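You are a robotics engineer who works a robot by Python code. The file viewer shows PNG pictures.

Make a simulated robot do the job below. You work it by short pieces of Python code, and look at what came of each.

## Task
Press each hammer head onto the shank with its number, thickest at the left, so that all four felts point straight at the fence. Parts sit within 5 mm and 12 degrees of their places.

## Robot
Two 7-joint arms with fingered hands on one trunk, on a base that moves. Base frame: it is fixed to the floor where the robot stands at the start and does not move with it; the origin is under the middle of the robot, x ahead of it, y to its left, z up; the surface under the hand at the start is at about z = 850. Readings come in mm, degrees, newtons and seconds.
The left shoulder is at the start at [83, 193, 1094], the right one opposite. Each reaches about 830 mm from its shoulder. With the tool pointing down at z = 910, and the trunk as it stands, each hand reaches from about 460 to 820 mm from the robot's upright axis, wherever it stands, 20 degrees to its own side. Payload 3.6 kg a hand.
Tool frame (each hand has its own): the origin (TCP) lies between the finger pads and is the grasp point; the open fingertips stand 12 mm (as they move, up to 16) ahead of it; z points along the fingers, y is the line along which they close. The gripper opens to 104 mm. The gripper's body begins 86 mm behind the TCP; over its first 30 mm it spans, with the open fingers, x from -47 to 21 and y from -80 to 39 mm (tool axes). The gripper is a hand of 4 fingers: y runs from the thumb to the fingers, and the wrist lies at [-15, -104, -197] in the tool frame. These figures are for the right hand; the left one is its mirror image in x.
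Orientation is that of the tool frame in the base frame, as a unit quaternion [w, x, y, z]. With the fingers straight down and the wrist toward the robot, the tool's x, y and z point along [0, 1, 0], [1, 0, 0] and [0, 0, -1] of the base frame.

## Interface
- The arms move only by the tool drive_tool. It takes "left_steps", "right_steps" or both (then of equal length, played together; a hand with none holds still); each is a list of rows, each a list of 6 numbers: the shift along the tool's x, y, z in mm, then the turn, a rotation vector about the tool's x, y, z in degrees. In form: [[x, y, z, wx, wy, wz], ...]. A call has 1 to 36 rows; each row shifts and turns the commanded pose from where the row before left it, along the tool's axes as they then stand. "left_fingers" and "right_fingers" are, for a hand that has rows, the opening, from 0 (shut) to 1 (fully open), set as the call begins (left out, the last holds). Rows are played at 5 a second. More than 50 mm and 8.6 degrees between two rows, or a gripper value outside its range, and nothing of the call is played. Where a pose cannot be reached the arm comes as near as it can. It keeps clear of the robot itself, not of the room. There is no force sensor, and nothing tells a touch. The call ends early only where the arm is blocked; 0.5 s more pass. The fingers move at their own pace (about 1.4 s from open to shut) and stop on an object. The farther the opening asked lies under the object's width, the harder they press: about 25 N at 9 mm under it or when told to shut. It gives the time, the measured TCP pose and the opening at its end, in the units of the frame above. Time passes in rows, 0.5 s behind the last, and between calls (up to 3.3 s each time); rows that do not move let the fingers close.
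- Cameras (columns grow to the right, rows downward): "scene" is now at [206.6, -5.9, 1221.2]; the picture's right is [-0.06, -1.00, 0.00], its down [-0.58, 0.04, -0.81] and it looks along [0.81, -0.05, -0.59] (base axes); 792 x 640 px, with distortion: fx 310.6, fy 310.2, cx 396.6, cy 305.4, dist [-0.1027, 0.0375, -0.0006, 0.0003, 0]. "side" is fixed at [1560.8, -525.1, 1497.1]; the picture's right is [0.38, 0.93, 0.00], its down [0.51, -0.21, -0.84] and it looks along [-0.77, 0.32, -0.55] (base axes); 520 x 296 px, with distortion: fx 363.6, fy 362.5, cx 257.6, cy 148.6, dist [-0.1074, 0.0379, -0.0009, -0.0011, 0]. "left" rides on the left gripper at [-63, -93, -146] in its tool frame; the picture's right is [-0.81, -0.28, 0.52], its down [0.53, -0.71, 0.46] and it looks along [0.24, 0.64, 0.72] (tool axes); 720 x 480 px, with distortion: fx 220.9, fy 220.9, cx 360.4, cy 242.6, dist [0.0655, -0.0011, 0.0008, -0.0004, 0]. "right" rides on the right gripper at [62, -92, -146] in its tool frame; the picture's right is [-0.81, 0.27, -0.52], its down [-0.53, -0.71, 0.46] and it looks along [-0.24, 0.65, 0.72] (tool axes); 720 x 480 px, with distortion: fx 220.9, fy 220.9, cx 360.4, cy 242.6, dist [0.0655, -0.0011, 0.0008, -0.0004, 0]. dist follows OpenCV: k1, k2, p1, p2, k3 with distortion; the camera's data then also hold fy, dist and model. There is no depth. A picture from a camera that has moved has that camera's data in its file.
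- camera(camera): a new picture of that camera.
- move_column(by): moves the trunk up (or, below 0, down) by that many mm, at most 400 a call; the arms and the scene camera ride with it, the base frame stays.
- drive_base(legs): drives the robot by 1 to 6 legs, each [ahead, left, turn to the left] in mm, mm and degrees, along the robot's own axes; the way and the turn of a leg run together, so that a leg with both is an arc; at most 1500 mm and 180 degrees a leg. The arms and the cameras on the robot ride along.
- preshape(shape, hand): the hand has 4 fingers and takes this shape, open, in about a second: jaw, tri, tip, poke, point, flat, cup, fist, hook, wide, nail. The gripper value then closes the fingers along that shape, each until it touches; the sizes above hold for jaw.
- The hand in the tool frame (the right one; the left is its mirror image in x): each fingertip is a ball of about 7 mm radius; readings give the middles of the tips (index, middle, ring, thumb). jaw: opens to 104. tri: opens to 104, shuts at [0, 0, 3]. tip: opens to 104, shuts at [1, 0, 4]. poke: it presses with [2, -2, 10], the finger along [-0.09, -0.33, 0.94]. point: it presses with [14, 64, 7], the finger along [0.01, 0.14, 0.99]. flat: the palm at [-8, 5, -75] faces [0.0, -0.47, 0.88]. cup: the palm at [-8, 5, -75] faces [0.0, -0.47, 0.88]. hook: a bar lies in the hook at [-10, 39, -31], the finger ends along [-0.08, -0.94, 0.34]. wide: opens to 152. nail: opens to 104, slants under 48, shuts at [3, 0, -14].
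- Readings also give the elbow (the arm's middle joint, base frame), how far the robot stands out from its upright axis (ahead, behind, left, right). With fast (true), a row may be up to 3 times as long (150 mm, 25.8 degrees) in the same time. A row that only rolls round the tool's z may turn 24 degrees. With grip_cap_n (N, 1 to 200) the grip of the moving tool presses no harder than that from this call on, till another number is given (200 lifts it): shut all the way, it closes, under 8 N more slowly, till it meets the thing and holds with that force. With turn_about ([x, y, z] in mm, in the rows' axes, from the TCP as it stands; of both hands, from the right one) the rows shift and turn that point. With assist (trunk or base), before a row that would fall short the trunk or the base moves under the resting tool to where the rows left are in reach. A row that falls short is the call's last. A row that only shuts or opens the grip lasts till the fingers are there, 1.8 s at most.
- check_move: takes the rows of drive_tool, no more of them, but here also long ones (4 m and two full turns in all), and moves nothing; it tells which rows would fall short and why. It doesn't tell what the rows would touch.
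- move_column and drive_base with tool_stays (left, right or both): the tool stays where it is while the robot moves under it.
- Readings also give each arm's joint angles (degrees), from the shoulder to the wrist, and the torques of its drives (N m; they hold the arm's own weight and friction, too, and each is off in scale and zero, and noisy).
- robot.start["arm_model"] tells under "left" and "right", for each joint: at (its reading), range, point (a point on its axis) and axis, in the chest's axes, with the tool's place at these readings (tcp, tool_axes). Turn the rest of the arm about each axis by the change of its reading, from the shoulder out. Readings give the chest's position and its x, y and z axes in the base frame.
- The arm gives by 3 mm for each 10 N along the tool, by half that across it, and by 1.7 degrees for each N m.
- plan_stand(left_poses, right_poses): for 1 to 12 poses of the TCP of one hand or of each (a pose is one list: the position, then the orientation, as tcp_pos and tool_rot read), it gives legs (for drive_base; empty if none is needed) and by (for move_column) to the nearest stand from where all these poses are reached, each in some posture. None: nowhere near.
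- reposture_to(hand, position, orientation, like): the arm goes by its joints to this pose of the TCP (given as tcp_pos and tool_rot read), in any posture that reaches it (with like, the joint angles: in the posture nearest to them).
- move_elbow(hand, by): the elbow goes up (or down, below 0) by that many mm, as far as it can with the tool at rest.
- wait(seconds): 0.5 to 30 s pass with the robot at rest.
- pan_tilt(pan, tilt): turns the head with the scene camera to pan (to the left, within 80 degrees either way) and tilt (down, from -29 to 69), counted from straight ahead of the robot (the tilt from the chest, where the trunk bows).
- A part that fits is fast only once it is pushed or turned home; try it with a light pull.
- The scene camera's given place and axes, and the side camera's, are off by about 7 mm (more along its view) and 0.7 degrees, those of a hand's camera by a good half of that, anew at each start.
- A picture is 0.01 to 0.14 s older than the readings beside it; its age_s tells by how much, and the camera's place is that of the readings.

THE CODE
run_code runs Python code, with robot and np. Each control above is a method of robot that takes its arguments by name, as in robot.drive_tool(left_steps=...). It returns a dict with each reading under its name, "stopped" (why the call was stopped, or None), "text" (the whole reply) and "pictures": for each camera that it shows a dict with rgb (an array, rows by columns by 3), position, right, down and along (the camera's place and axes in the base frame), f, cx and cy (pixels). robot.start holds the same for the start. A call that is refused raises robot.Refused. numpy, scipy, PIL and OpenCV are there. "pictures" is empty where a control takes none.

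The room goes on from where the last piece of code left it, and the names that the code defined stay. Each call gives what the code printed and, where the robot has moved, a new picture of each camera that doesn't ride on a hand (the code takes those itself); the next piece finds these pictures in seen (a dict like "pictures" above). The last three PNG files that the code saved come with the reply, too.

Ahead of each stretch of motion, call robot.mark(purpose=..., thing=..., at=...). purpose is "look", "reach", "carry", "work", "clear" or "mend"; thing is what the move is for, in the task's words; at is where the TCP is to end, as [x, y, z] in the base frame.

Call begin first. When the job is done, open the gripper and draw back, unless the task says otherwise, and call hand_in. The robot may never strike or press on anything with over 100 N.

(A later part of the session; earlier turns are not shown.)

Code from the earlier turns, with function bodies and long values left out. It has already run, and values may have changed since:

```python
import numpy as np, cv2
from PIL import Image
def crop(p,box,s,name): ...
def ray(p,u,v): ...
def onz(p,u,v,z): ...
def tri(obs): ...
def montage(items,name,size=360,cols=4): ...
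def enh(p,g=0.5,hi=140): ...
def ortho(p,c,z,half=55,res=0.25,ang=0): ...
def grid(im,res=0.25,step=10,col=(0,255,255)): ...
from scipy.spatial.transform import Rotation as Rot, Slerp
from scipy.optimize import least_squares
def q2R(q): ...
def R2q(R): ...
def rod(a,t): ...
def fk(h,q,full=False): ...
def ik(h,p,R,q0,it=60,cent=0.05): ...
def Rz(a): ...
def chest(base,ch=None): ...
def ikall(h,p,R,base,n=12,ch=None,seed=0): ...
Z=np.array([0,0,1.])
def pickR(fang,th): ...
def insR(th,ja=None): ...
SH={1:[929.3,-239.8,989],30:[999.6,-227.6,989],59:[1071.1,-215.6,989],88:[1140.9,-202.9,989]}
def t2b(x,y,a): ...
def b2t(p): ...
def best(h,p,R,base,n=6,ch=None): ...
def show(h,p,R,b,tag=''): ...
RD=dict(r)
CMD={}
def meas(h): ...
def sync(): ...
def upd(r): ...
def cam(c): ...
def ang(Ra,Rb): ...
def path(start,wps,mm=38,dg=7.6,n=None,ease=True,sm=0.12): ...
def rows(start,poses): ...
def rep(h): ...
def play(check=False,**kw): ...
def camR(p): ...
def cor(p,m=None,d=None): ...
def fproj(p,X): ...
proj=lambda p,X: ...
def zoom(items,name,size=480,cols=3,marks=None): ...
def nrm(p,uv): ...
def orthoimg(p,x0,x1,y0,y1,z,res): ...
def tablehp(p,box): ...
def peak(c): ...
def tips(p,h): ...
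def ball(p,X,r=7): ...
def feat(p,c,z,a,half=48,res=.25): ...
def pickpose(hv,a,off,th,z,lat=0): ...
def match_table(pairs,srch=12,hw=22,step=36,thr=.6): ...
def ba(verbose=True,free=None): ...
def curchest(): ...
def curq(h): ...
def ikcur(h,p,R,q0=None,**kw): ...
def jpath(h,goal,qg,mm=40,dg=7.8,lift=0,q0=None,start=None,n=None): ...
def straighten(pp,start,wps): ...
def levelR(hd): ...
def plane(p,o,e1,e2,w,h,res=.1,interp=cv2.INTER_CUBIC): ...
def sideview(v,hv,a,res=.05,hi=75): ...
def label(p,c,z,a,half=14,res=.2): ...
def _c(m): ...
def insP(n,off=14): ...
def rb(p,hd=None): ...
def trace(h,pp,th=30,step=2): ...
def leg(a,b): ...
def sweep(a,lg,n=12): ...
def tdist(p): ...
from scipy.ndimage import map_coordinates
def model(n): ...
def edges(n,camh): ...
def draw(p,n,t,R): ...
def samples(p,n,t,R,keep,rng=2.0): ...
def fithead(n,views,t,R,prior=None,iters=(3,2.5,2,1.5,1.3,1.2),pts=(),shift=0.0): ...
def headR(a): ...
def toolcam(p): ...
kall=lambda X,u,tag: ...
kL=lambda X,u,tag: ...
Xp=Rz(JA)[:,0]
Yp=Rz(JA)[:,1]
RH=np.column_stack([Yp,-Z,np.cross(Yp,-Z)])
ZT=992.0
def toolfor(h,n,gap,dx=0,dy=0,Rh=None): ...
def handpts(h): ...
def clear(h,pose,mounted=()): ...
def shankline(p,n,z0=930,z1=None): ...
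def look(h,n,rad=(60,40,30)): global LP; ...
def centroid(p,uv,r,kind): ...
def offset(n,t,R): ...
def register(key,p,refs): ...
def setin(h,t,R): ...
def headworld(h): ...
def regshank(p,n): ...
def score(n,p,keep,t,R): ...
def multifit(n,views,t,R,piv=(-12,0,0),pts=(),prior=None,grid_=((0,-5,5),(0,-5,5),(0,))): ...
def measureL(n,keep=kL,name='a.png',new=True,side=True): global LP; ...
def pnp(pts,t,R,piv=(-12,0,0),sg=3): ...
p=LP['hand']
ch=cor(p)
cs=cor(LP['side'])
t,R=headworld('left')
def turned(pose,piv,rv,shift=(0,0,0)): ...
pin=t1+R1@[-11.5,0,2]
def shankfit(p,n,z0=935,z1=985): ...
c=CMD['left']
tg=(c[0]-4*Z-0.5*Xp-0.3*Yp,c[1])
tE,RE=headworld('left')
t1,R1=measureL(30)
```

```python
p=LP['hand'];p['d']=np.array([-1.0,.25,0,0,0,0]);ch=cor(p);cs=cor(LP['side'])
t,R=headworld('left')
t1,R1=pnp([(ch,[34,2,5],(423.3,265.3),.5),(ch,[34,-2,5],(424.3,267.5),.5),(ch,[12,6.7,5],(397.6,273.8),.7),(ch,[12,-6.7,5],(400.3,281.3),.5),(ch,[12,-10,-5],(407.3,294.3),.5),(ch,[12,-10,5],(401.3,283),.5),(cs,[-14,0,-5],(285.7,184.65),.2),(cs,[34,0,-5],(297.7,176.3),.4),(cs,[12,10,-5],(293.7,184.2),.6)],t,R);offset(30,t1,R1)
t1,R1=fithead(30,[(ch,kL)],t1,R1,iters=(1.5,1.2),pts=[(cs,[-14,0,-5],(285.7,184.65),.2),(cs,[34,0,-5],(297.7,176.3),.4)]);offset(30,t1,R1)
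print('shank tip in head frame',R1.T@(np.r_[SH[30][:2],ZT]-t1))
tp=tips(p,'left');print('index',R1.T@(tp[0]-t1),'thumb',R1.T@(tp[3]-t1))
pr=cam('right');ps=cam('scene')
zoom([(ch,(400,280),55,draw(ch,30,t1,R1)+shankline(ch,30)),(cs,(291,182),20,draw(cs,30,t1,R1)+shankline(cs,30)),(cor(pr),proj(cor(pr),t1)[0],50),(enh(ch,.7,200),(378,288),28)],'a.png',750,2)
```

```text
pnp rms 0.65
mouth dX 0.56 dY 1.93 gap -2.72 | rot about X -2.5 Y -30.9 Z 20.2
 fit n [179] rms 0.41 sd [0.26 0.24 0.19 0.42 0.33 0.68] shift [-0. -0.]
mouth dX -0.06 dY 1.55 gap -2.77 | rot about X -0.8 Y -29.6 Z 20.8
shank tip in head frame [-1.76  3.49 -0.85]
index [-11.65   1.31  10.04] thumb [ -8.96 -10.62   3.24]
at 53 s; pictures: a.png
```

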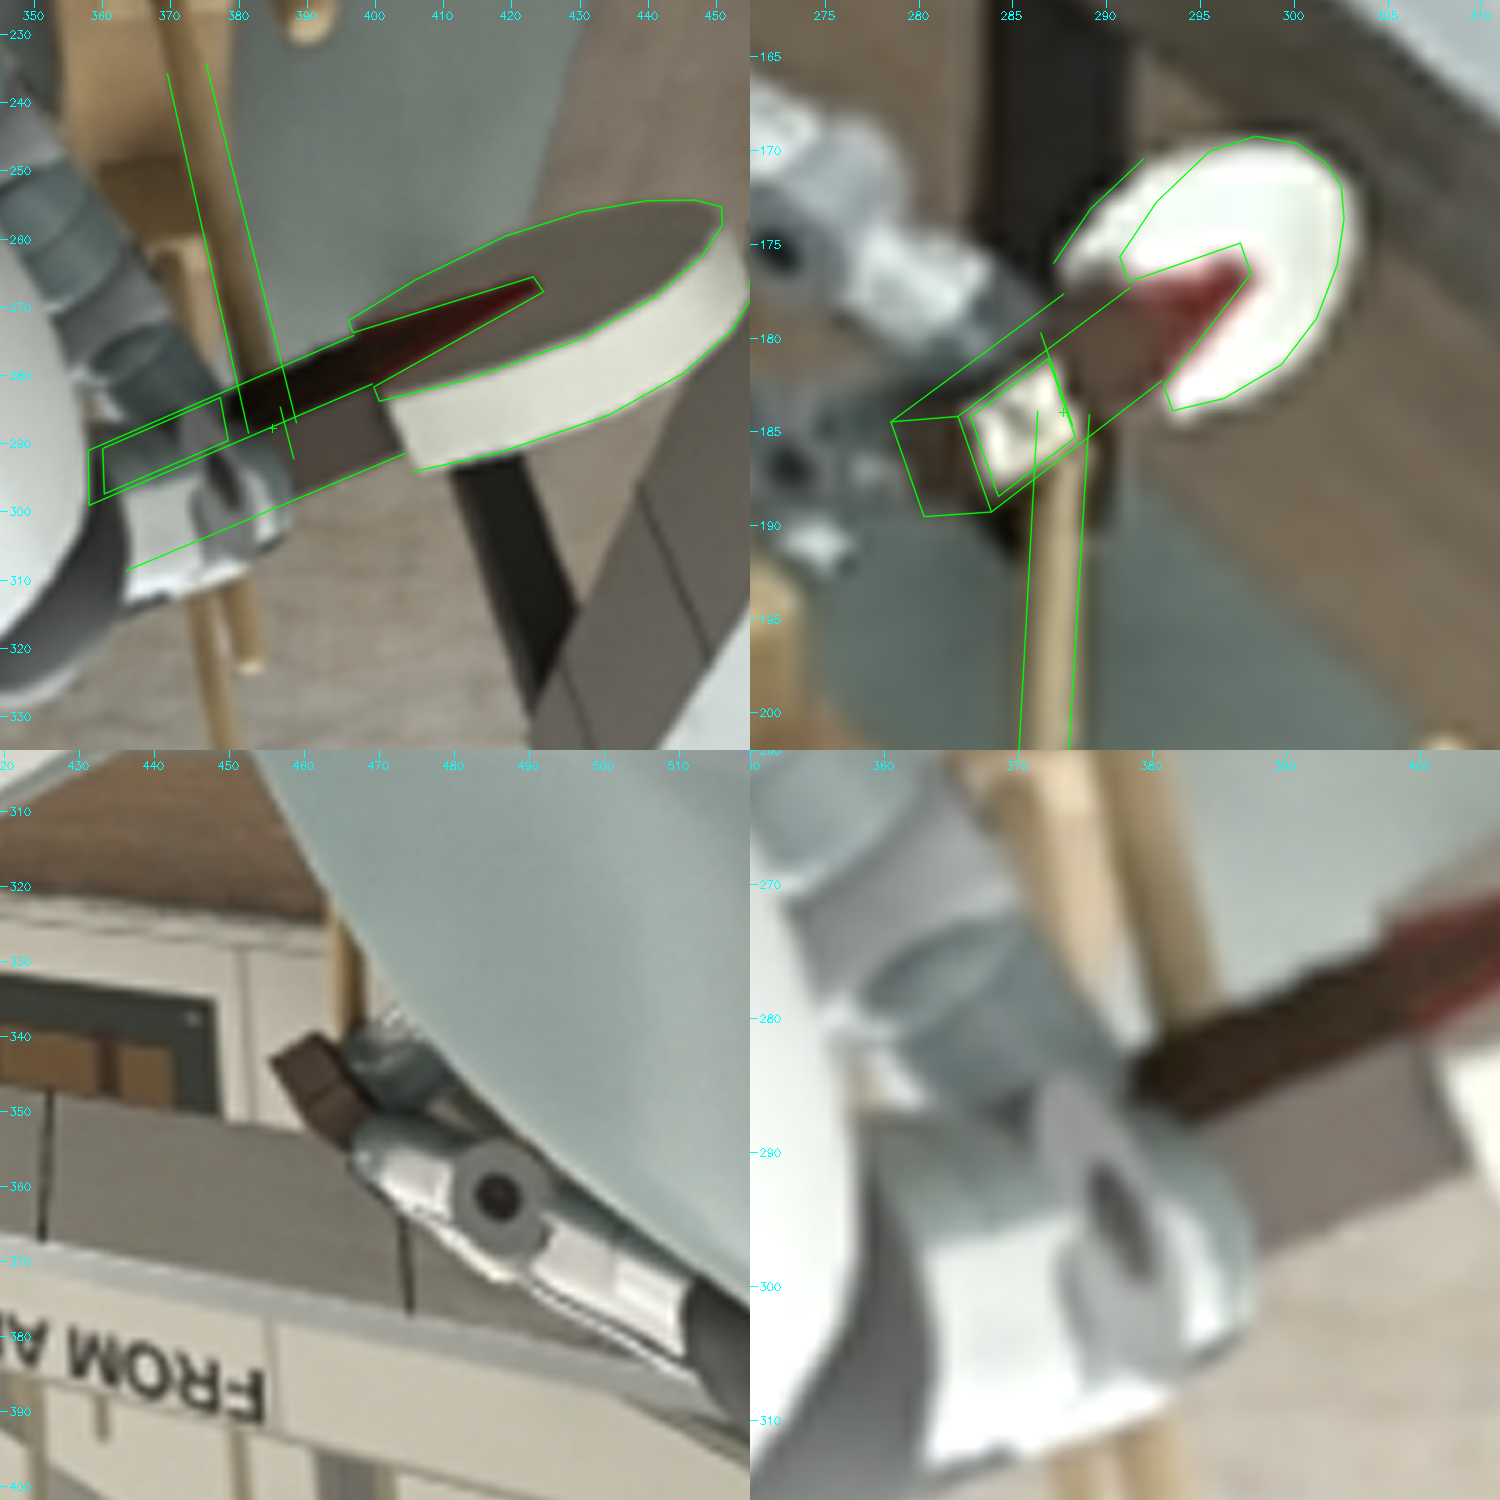

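```python
cr=cor(pr)
def up(im): return im
it=[(enh(cr,.7,200),(468,349),20),(enh(cr,.7,200),(468,349),20,draw(cr,30,t1,R1)+shankline(cr,30)+[ball(cr,tp[0]),ball(cr,tp[3])]),
    (enh(cs,.7,220),(283,183),14),(enh(cs,.7,220),(283,183),14,draw(cs,30,t1,R1)+shankline(cs,30)+[ball(cs,tp[0]),ball(cs,tp[3])])]
zoom(it,'a.png',700,2)
im=np.array(Image.open('a.png'));im[:700,:700]=im[:700,:700][::-1,::-1];im[:700,700:]=im[:700,700:][::-1,::-1];Image.fromarray(im).save('a.png')
J=np.column_stack([Xp,Yp,Z]);S0_=np.r_[SH[30][:2],ZT]
print('head axes',J.T@R1,'\nindex',J.T@(tp[0]-S0_),'thumb',J.T@(tp[3]-S0_),'right cam',J.T@(cr['position']-S0_))
for a in (10,20,30,35):
    tg=turned(CMD['left'],S0_-Z,a*R1[:,0]);print(a,tg[0],ikcur('left',*tg),clear('left',tg))
```

```text
head axes [[-0.34  0.48 -0.81]
 [ 0.94  0.08 -0.34]
 [-0.1  -0.87 -0.48]] 
index [ -6.52 -13.16  -2.31] thumb [-7.72 -9.24 11.07] right cam [ -37.21 -334.27  134.25]
10 [1004.47 -253.08  992.44] (array([ 124.98,    8.59,  -82.75,   64.48,   68.42,  -63.97, -138.59]), np.float64(1.866231924718975e-13), 31.593473224160697, array([ 599.65, -418.36, 1105.91])) [27, 6, 65, 133]
20 [1004.54 -252.76  994.8 ] (array([ 127.73,    1.14,  -80.7 ,   49.03,   76.65,  -73.22, -150.46]), np.float64(3.386189124898208e-13), 21.540269700568928, array([ 634.52, -439.16, 1121.95])) [25, 5, 63, 131]
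30 [1004.96 -252.23  997.08] (array([ 131.66,  -16.65,  -72.69,   12.07,   76.12,  -81.68, -171.  ]), np.float64(4.500820109823237), 1.0, array([ 704.59, -505.87, 1143.88])) [25, 5, 61, 129]
35 [1005.3  -251.9   998.17] (array([ 133.39,  -20.94,  -73.53,    3.  ,   77.13,  -85.39, -171.  ]), np.float64(43.18990215045828), 1.0, array([ 718.16, -525.89, 1150.41])) [25, 5, 59, 128]
at 53 s; pictures: a.png
```

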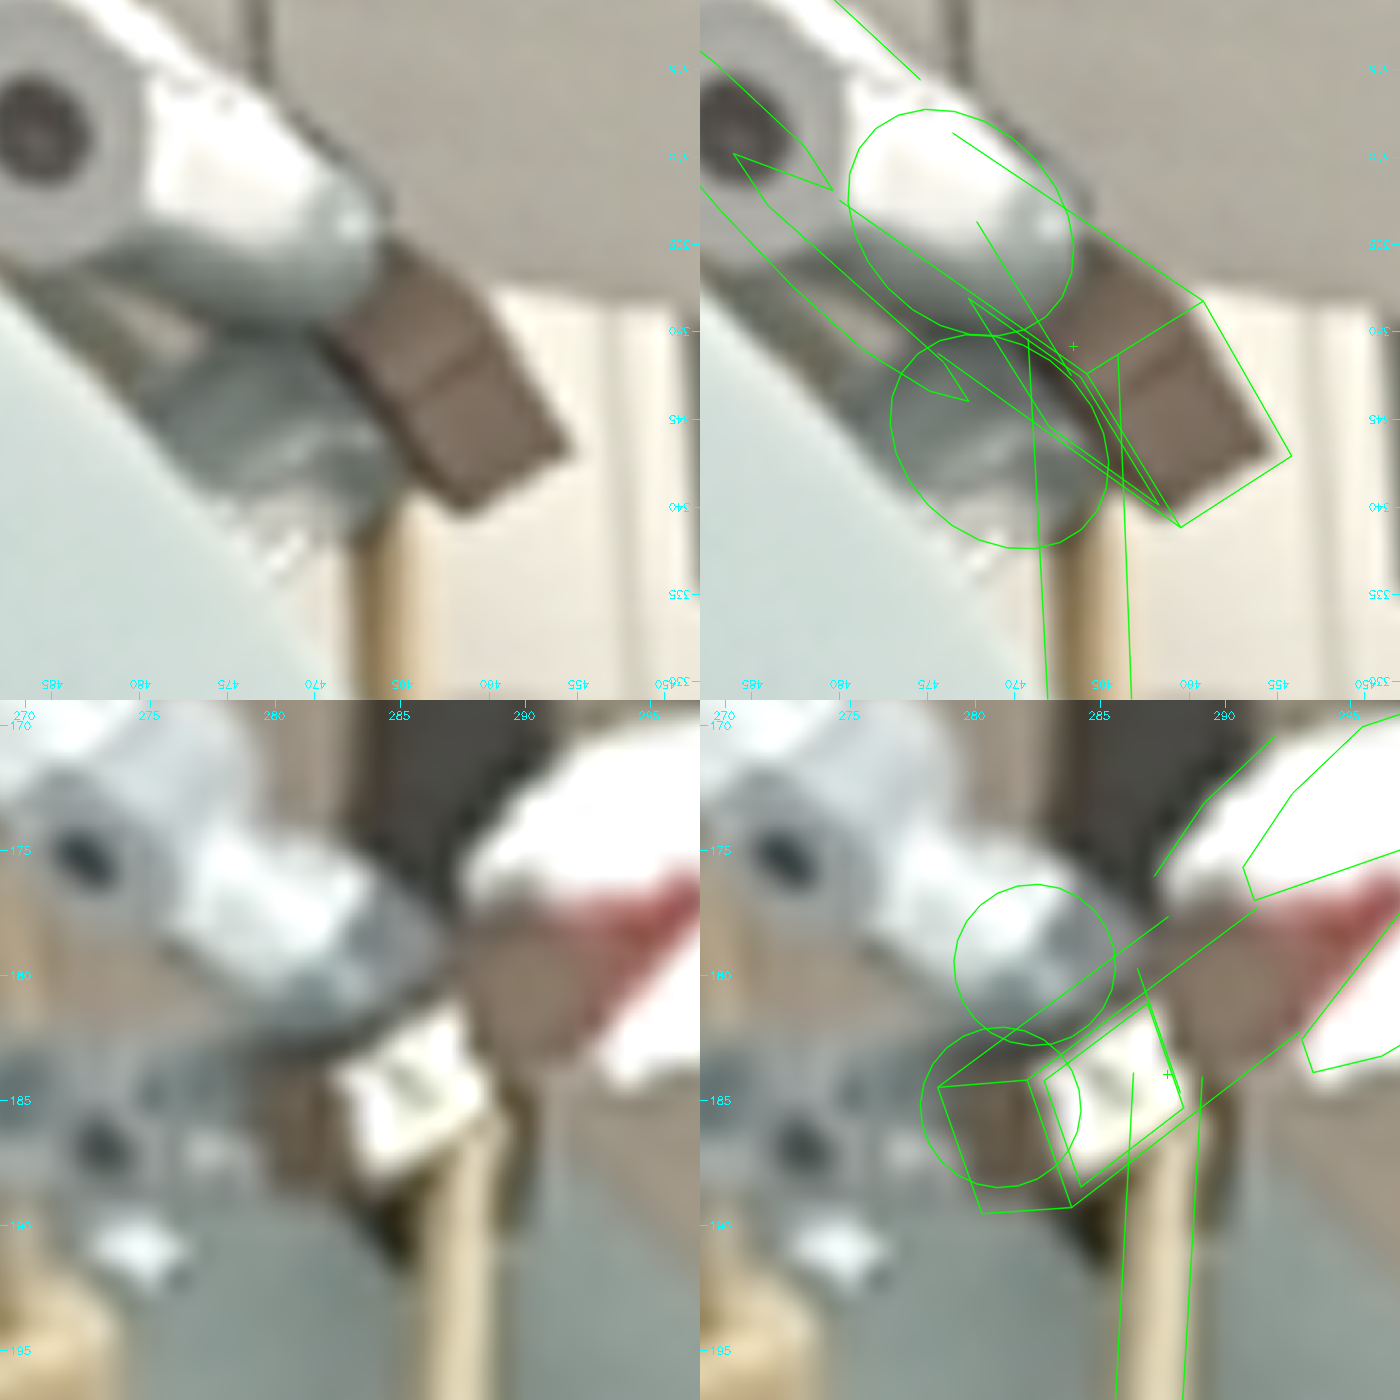

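```python
setin('left',t1,R1)
robot.mark(purpose='mend',thing='hammer head 30',at=[1005,-252,995])
axis=R1[:,0].copy();axis[2]=0;axis/=np.linalg.norm(axis);piv=S0_-1.5*Z
c=CMD['left']
pp=[turned(c,piv,a*axis,-0.4*Z*min(1,a/3)) for a in(1.2,3.5,6,8.5,10.3,11)]
r=play(left=pp)
def measure3(n,keep=kL,t=None,R=None,new=True,grid_=((0,-6,6),(0,-7,7),(0,-7,7)),d0=None):
    global LP
    if new: LP=dict(hand=cam('left'),side=cam('side'),other=cam('right'))
    p=LP['hand']
    if d0 is not None and 'd' not in p: p['d']=np.array(d0,float)
    cs=cor(LP['side']);ch=regshank(p,n);cr=cor(LP['other']);print('d',p.get('d'))
    if t is None: t,R=headworld('left')
    t1,R1=multifit(n,[(ch,keep)],t,R,piv=(-4,0,0),grid_=grid_);offset(n,t1,R1)
    lc=centroid(cs,proj(cs,t1+R1@[-14,0,-5])[0],5,'label');print(lc,proj(cs,t1+R1@[-14,0,-5]))
    t1,R1=fithead(n,[(ch,keep)],t1,R1,iters=(1.5,1.2),pts=[(cs,[-14,0,-5],lc,.25)]);offset(n,t1,R1)
    S_=np.r_[SH[n][:2],ZT];print('tip in head',R1.T@(S_-t1));tp=tips(p,'left');print('index',R1.T@(tp[0]-t1),'thumb',R1.T@(tp[3]-t1))
    it=[(ch,proj(ch,t1+R1@[15,0,0])[0],55),(cs,proj(cs,t1+R1@[10,5,0])[0],22),(enh(cr,.7,220),proj(cr,S_)[0],24)]
    zoom(it+[(a,b,c,draw(a,n,t1,R1)+shankline(a,n)) for a,b,c in it],'a.png',580,3)
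    return t1,R1
t1,R1=measure3(30,d0=[-.7,.2,0,0,0,0])
```

```text
t 55.0 rows 6 stopped None chest [625.8, -808.5, 1102.6]
left tcp [1005.8 -251.8  996.1] err [0.89 1.31 3.84] ang 0.12 gap 1.5 q [116.0, 5.0, -66.0, 64.0, 55.0, -74.0, -143.0] elbow [614.0, -422.8, 1068.7] tips [-1.1, 3.4, 2.6] [-4.0, -9.8, 1.9] tq [11.99, -2.72, 1.79, 1.07, 1.04, -0.1, -0.19]
d [-0.31  0.13  0.    0.    0.    0.  ]
score 138.3 fit n [175] rms 0.34 sd [0.82 0.59 0.87 0.97 0.7  1.23] shift [-0. -0.]
mouth dX -2.02 dY 2.05 gap -2.10 | rot about X 1.1 Y -24.1 Z 21.3
[286.15 185.6 ] [[285.48 184.49]]
 fit n [174] rms 0.35 sd [0.3  0.31 0.32 0.76 0.44 0.87] shift [ 0. -0.]
mouth dX -0.73 dY 2.81 gap -3.45 | rot about X 3.1 Y -23.6 Z 22.7
tip in head [-2.97  2.75 -0.98]
index [-14.02  -1.42   9.23] thumb [ -9.92 -12.22   2.18]
at 55 s; pictures: scene, side, a.png
```

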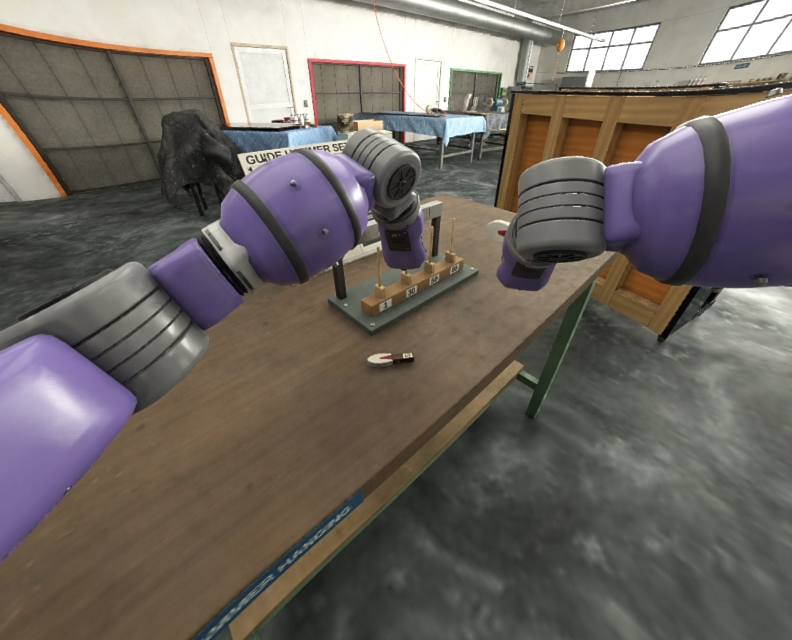

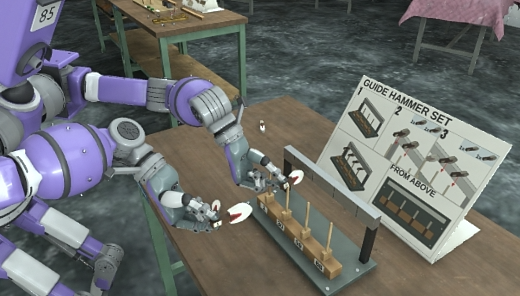

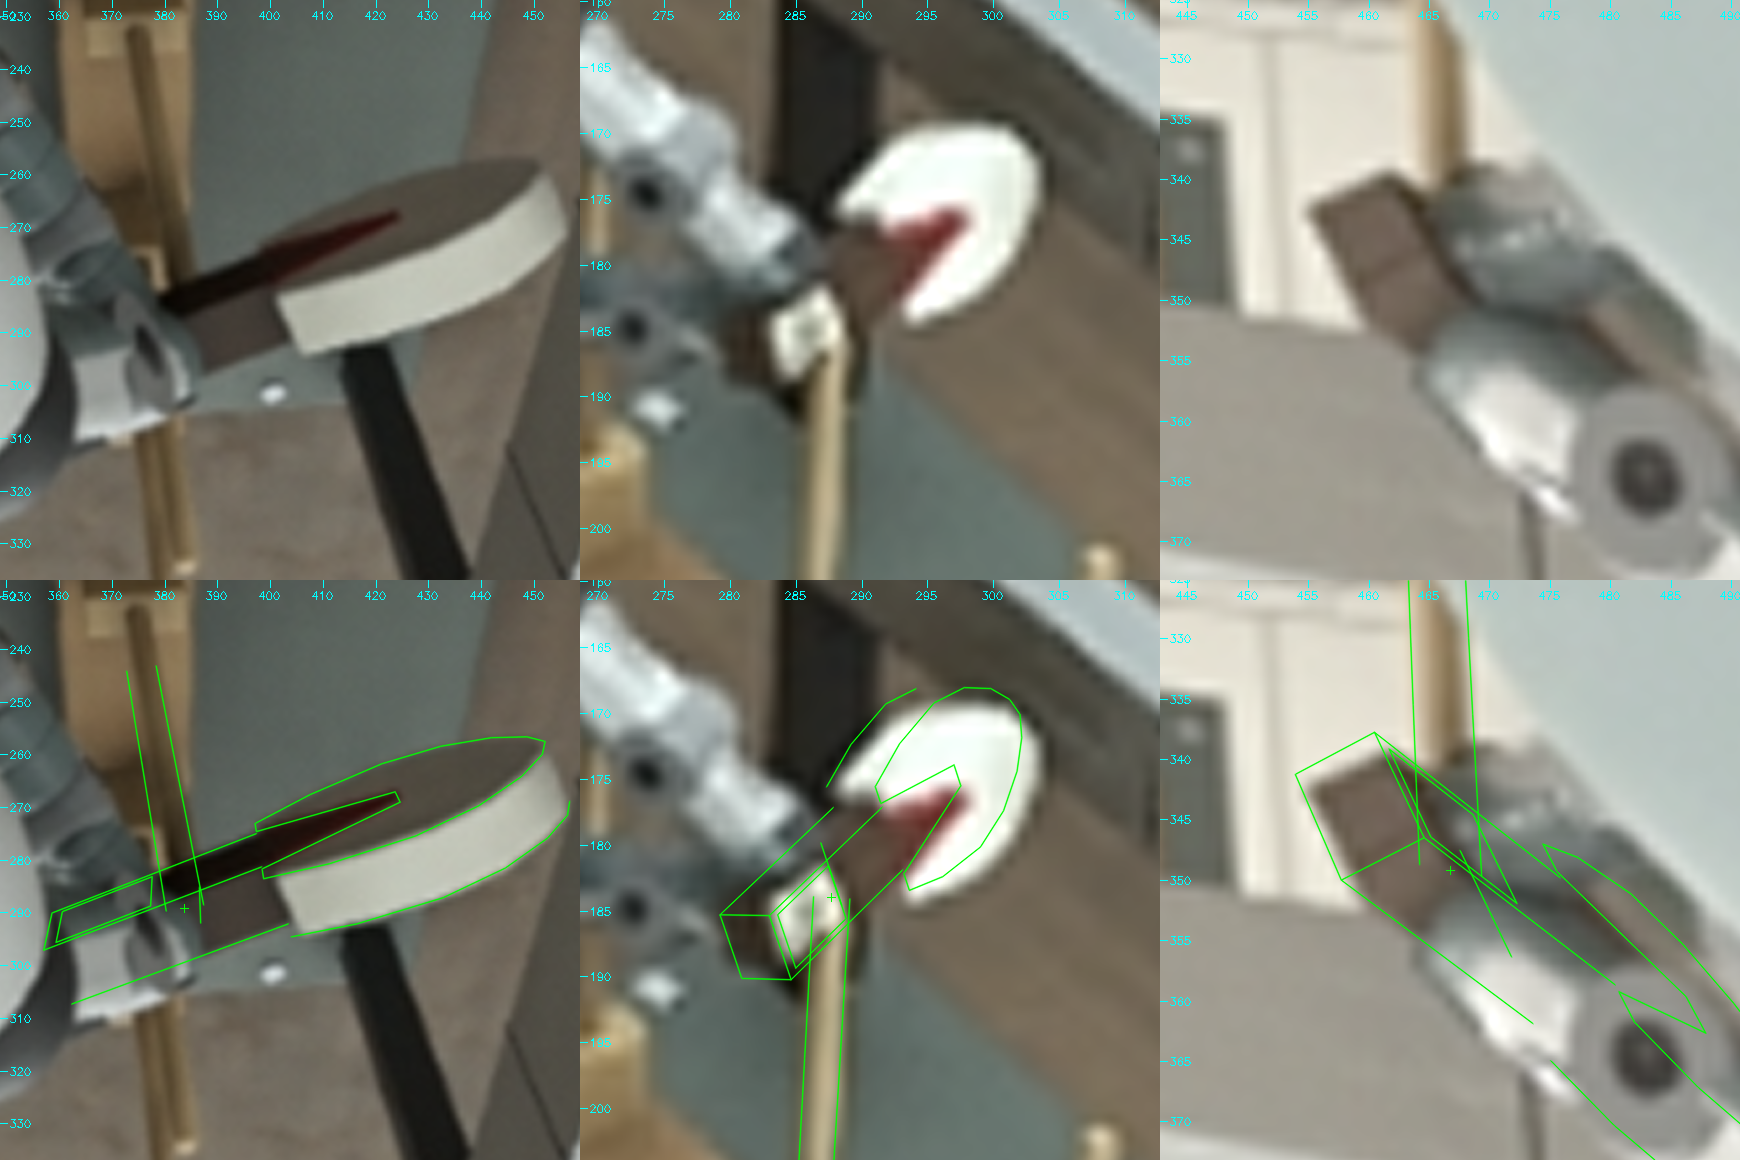

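```python
ch=cor(LP['hand']);cs=cor(LP['side']);cr=cor(LP['other'])
pts=[(cs,[-14,0,-5],(286.15,185.6),.3),(cs,[34,0,-5],(297.9,176.3),.3),(cr,[-24,6,-5],(455.0,342.6),.4),(cr,[-24,6,5],(461.7,339.3),.4)]
t1,R1=fithead(30,[(ch,kL)],t1,R1,iters=(1.5,1.2),pts=pts);offset(30,t1,R1);print(R1.T@(S0_-t1),J.T@R1)
setin('left',t1,R1)
for psi in(10,20,30,40,50):
    Q=Rz(psi)@RH@R1.T;rv=np.degrees(Rot.from_matrix(Q).as_rotvec());tg=turned(CMD['left'],piv,rv)
    q,e,mg,el=ikcur('left',*tg);print(psi,J.T@rv,q.round(0),round(e,1),round(mg),el.round(0),clear('left',tg))
    play(check=True,left=[turned(CMD['left'],piv,rv*k/8) for k in range(1,9)])
```

```text
fit n [177] rms 0.47 sd [0.19 0.27 0.22 0.43 0.33 0.49] shift [-0. -0.]
mouth dX -0.72 dY 2.77 gap -3.40 | rot about X -0.8 Y -23.9 Z 20.0
[-3.14  3.02 -1.03] [[-0.33  0.4  -0.86]
 [ 0.94  0.06 -0.34]
 [-0.09 -0.92 -0.39]]
10 [ -1.23  23.76 -10.19] [ 131.  -11.  -79.   26.   78.  -85. -171.] 20.9 1 [ 683. -481. 1139.] [17, 5, 60, 129]
left hand would fall short: row 8 (row 8: joint 7 at its end (1 is at the shoulder); short by 3.0 mm and 4.0 degrees; no clear posture reaches the last pose from here; it does with the base 100.0 mm ahead and 0.0 to the left; it does with the tool turned by [8.0, -13.0, -1.0] degrees about the base axes; with assist the robot looks for a place from which the rows are in reach)
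left fingertips at the last pose, as now bent (base frame): [[1004.0, -249.0, 993.0], [972.0, -286.0, 1034.0], [976.0, -302.0, 1037.0], [1008.0, -245.0, 1003.0]]
20 [-3.3  23.53 -0.33] [ 131.  -13.  -77.   23.   73.  -87. -162.] 24.7 10 [ 693. -491. 1138.] [28, 5, 59, 127]
every row is in reach
left fingertips at the last pose, as now bent (base frame): [[1006.0, -250.0, 993.0], [982.0, -292.0, 1034.0], [989.0, -308.0, 1037.0], [1010.0, -245.0, 1003.0]]
30 [-5.34 23.18  9.52] [ 130.  -14.  -75.   23.   68.  -89. -152.] 42.9 9 [ 695. -493. 1136.] [37, 5, 57, 125]
left hand would fall short: row 8 (row 8: the arm is stretched; short by 1.0 mm and 3.0 degrees; no clear posture reaches the last pose from here; it does with the base 100.0 mm ahead and 0.0 to the left; it does with the tool turned by [24.0, -18.0, -2.0] degrees about the base axes; with assist the robot looks for a place from which the rows are in reach)
left fingertips at the last pose, as now bent (base frame): [[1009.0, -250.0, 993.0], [992.0, -296.0, 1033.0], [1002.0, -309.0, 1037.0], [1013.0, -244.0, 1003.0]]
40 [-7.37 22.71 19.38] [ 130.  -14.  -74.   23.   64.  -91. -141.] 69.3 9 [ 696. -493. 1134.] [46, 5, 55, 123]
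left hand would fall short: row 6, 7, 8 (row 6: the arm is stretched; short by 1.0 mm and 4.0 degrees; no clear posture reaches the last pose from here; it does with the base 100.0 mm ahead and 0.0 to the left; it does with the tool turned by [26.0, -14.0, -2.0] degrees about the base axes; with assist the robot looks for a place from which the rows are in reach)
left fingertips at the last pose, as now bent (base frame): [[1012.0, -250.0, 993.0], [1003.0, -298.0, 1034.0], [1015.0, -310.0, 1037.0], [1014.0, -244.0, 1003.0]]
50 [-9.38 22.12 29.23] [ 129.  -14.  -73.   23.   60.  -93. -131.] 96.8 9 [ 696. -493. 1132.] [54, 5, 53, 121]
left hand would fall short: row 6, 7, 8 (row 6: the arm is stretched; short by 2.0 mm and 5.0 degrees; no clear posture reaches the last pose from here; it does with the base 141.0 mm ahead and -141.0 to the left; it does with the tool turned by [15.0, -18.0, -19.0] degrees about the base axes; with assist the robot looks for a place from which the rows are in reach)
left fingertips at the last pose, as now bent (base frame): [[1015.0, -250.0, 993.0], [1015.0, -299.0, 1034.0], [1029.0, -308.0, 1037.0], [1016.0, -244.0, 1003.0]]
at 55 s; pictures: scene, side
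```

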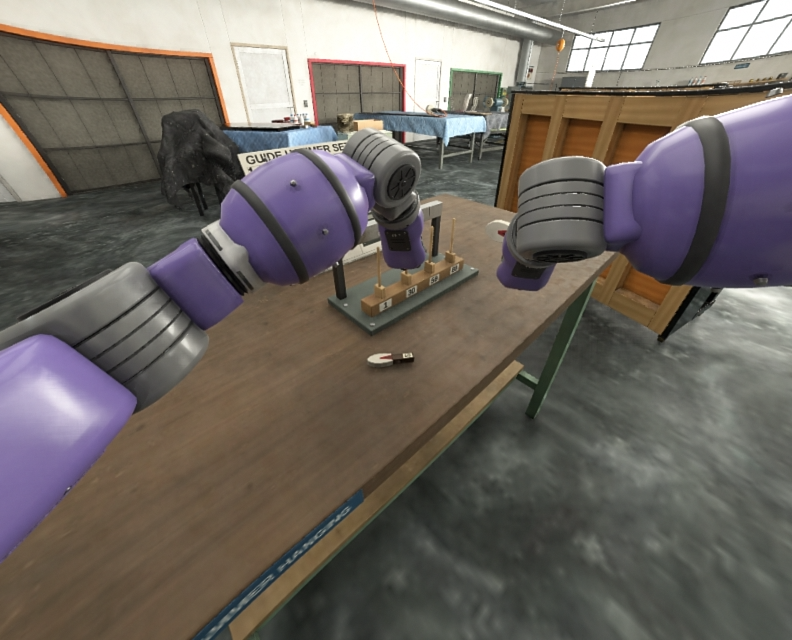

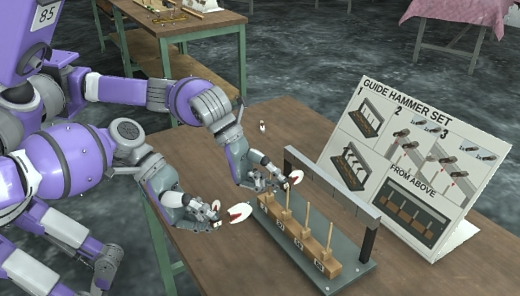

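```python
Q=Rz(20)@RH@R1.T;rv=np.degrees(Rot.from_matrix(Q).as_rotvec());c=CMD['left']
pp=[turned(c,piv,rv*k) for k in(.05,.15,.26,.37,.46,.5)]
r=play(left=pp)
tE,RE=turned((t1,R1),piv,rv*.45)
t1,R1=measure3(30,t=tE,R=RE,d0=[-.5,.2,0,0,0,0])
```

```text
t 56.4 rows 6 stopped None chest [626.6, -808.7, 1102.5]
left tcp [1006.9 -252.1  996.1] err [1.49 0.81 1.76] ang 0.61 gap 1.8 q [125.0, -4.0, -70.0, 44.0, 64.0, -81.0, -153.0] elbow [658.4, -453.0, 1108.1] tips [-1.1, 3.4, 2.6] [-4.2, -9.5, 2.4] tq [13.1, -2.82, 0.84, 0.61, 0.9, -0.41, -0.19]
d [0.22 0.07 0.   0.   0.   0.  ]
score 131.4 fit n [159] rms 0.28 sd [0.69 0.54 1.13 1.25 0.82 1.04] shift [-0. -0.]
mouth dX -1.10 dY 2.16 gap -1.56 | rot about X 1.3 Y -12.8 Z 20.3
[286.44 186.05] [[286.15 185.2 ]]
 fit n [158] rms 0.30 sd [0.25 0.3  0.4  0.87 0.51 0.69] shift [0. 0.]
mouth dX -0.38 dY 2.55 gap -2.68 | rot about X 2.9 Y -12.5 Z 21.1
tip in head [-2.49  3.23 -0.04]
index [-14.43   0.84  10.48] thumb [-10.21  -9.48   3.29]
at 56 s; pictures: scene, side, a.png
```

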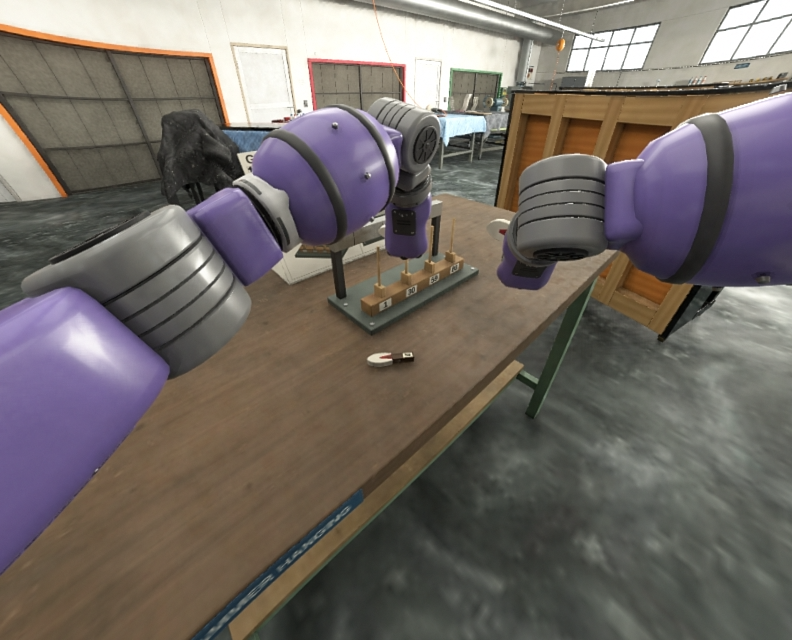

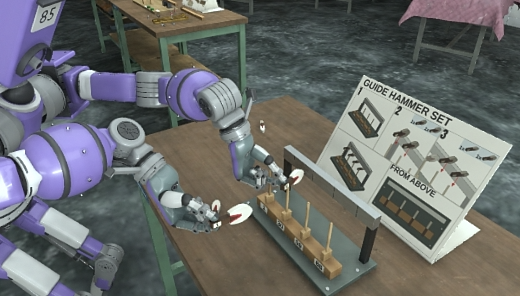

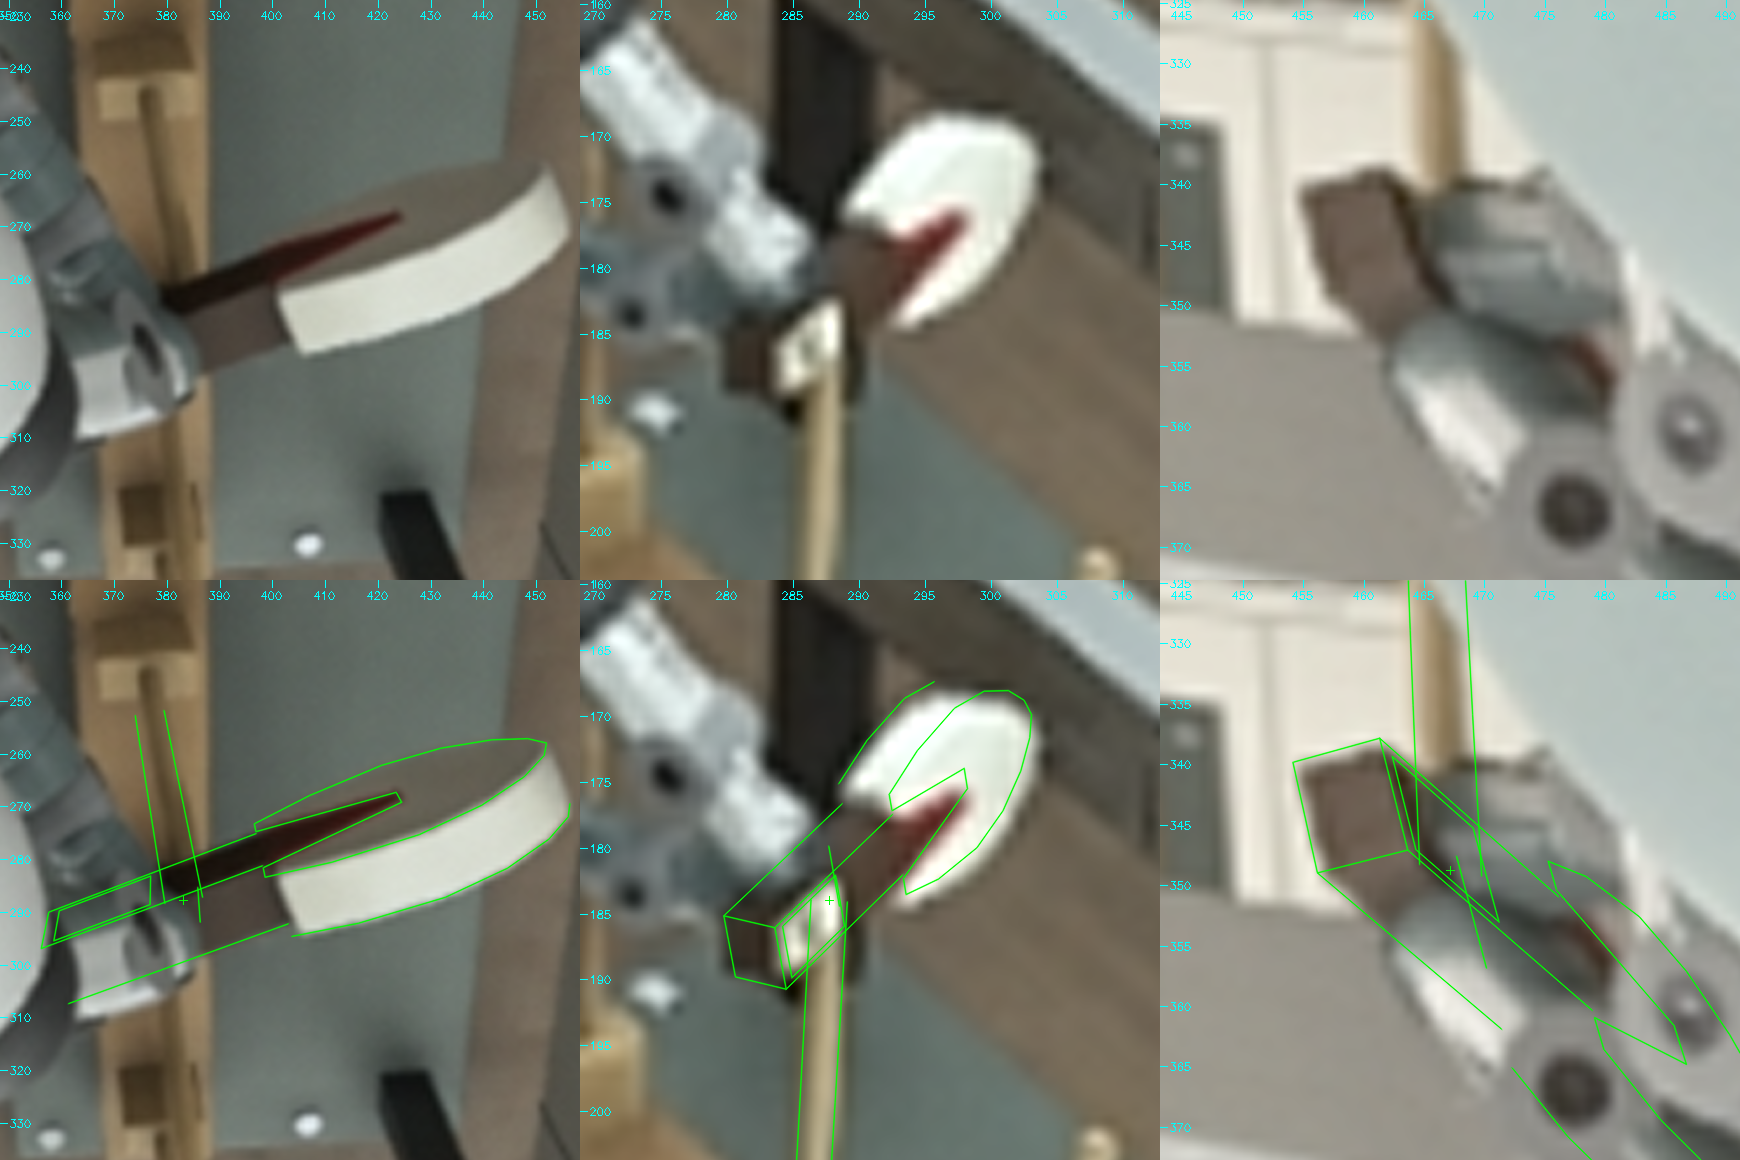

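```python
def refit(n,t1,R1,pts):
    t1,R1=fithead(n,[(cor(LP['hand']),kL)],t1,R1,iters=(1.5,1.2),pts=pts);offset(n,t1,R1);print('tip in head',R1.T@(np.r_[SH[n][:2],ZT]-t1));return t1,R1
cs=cor(LP['side']);cr=cor(LP['other'])
t1,R1=refit(30,t1,R1,[(cs,[-14,0,-5],(286.44,186.05),.3),(cs,[34,0,-5],(298.0,176.2),.3),(cr,[-24,6,-5],(454.8,340.2),.4),(cr,[-24,6,5],(461.8,338.7),.4)])
Q=Rz(19)@RH@R1.T;rv=np.degrees(Rot.from_matrix(Q).as_rotvec());print(J.T@rv);c=CMD['left']
pp=[turned(c,piv,rv*k,-1.0*k*Z) for k in(.1,.3,.52,.74,.92,1)]
txt=robot.check_move(left_steps=rows(c,pp))['text'];print(txt)
if txt.startswith('every'):
    r=play(left=pp)
    tE,RE=turned((t1,R1),piv,rv,-Z)
    t1,R1=measure3(30,t=tE,R=RE,d0=[0,0,0,0,0,0])
```

```text
fit n [159] rms 0.42 sd [0.16 0.29 0.26 0.52 0.4  0.44] shift [0. 0.]
mouth dX -0.27 dY 2.42 gap -2.84 | rot about X 0.3 Y -12.5 Z 19.6
tip in head [-2.46  3.18 -0.05]
[-2.35 12.26 -0.69]
every row is in reach
left fingertips at the last pose, as now bent (base frame): [[1006.0, -250.0, 992.0], [982.0, -291.0, 1034.0], [989.0, -306.0, 1038.0], [1010.0, -245.0, 1002.0]]
t 58.0 rows 6 stopped None chest [626.8, -809.0, 1104.4]
left tcp [1006.1 -251.   996.3] err [-0.09  1.47  0.76] ang 5.16 gap 1.5 q [132.0, -20.0, -70.0, 10.0, 68.0, -82.0, -170.0] elbow [716.0, -517.8, 1143.7] tips [-1.1, 3.4, 2.6] [-2.9, -8.8, 2.6] tq [11.46, -1.3, -0.85, 0.69, 0.99, -1.93, -0.08]
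d [ 1.06 -0.17  0.    0.    0.    0.  ]
score 129.2 fit n [150] rms 0.32 sd [0.61 0.51 1.27 1.51 0.76 0.94] shift [-0. -0.]
mouth dX -1.13 dY 3.18 gap -2.50 | rot about X 4.1 Y -6.6 Z 14.4
[285.89 186.82] [[285.97 185.94]]
 fit n [144] rms 0.33 sd [0.22 0.3  0.44 0.99 0.47 0.61] shift [0. 0.]
mouth dX -0.59 dY 3.35 gap -3.58 | rot about X 5.6 Y -6.5 Z 14.9
tip in head [-3.09  2.15 -0.17]
index [-14.69  -0.16   9.87] thumb [-10.67  -9.33   2.67]
at 58 s; pictures: scene, side, a.png
```

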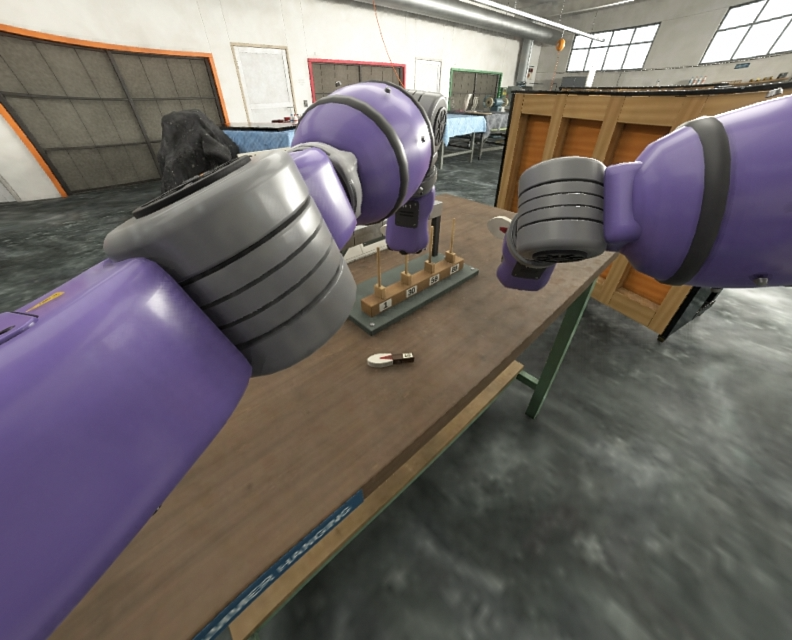

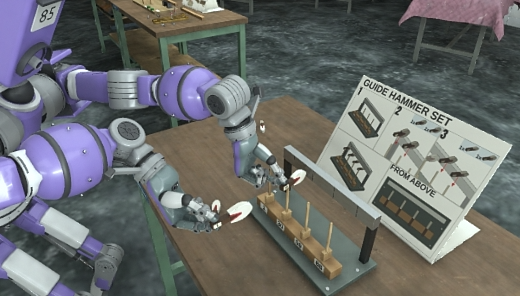

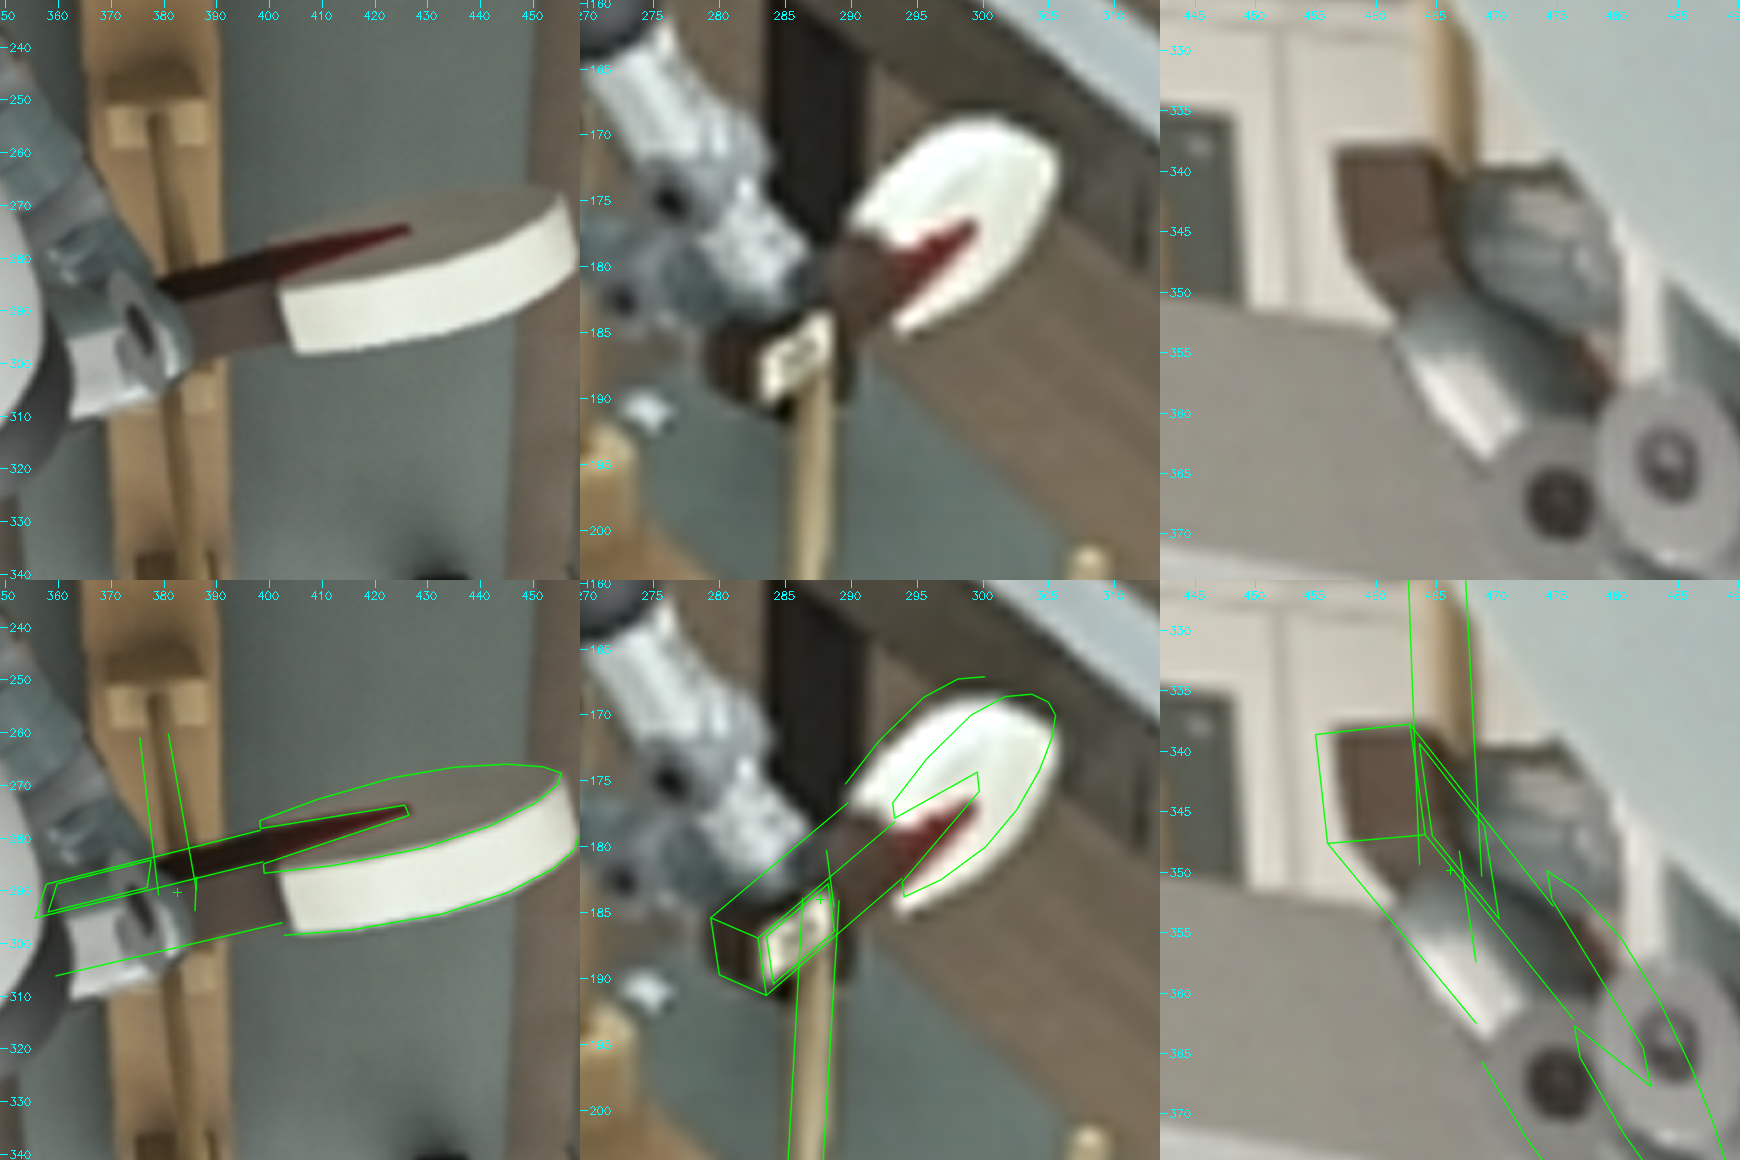

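```python
print(robot.check_move(left_steps=[[0,0,0,0,0,0]])['text'])
print(tips(LP['hand'],'left'),'\ncmd',np.array(RD['left_fingertips'])@CMD['left'][1].T+CMD['left'][0])
ch=cor(LP['hand']);cs=cor(LP['side']);cr=cor(LP['other'])
it=[(enh(ch,.8,150),(388,275),28),(enh(cs,1,255),(292,180),16),(enh(cr,.7,220),(465,342),16)]
zoom(it+[(a,b,c,draw(a,30,t1,R1)+shankline(a,30,905)) for a,b,c in it],'a.png',600,3)
```

```text
every row is in reach
left fingertips at the last pose, as now bent (base frame): [[1004.0, -252.0, 990.0], [976.0, -294.0, 1029.0], [983.0, -309.0, 1033.0], [1007.0, -247.0, 1001.0]]
[[1005.47 -249.83  992.09]
 [ 978.6  -290.72 1030.35]
 [ 985.11 -306.6  1034.67]
 [1009.47 -244.35 1002.38]] 
cmd [[1005.22 -251.44  991.36]
 [ 981.39 -290.74 1033.15]
 [ 988.16 -306.5  1037.49]
 [1010.09 -245.63 1001.08]]
at 58 s; pictures: scene, side, a.png
```

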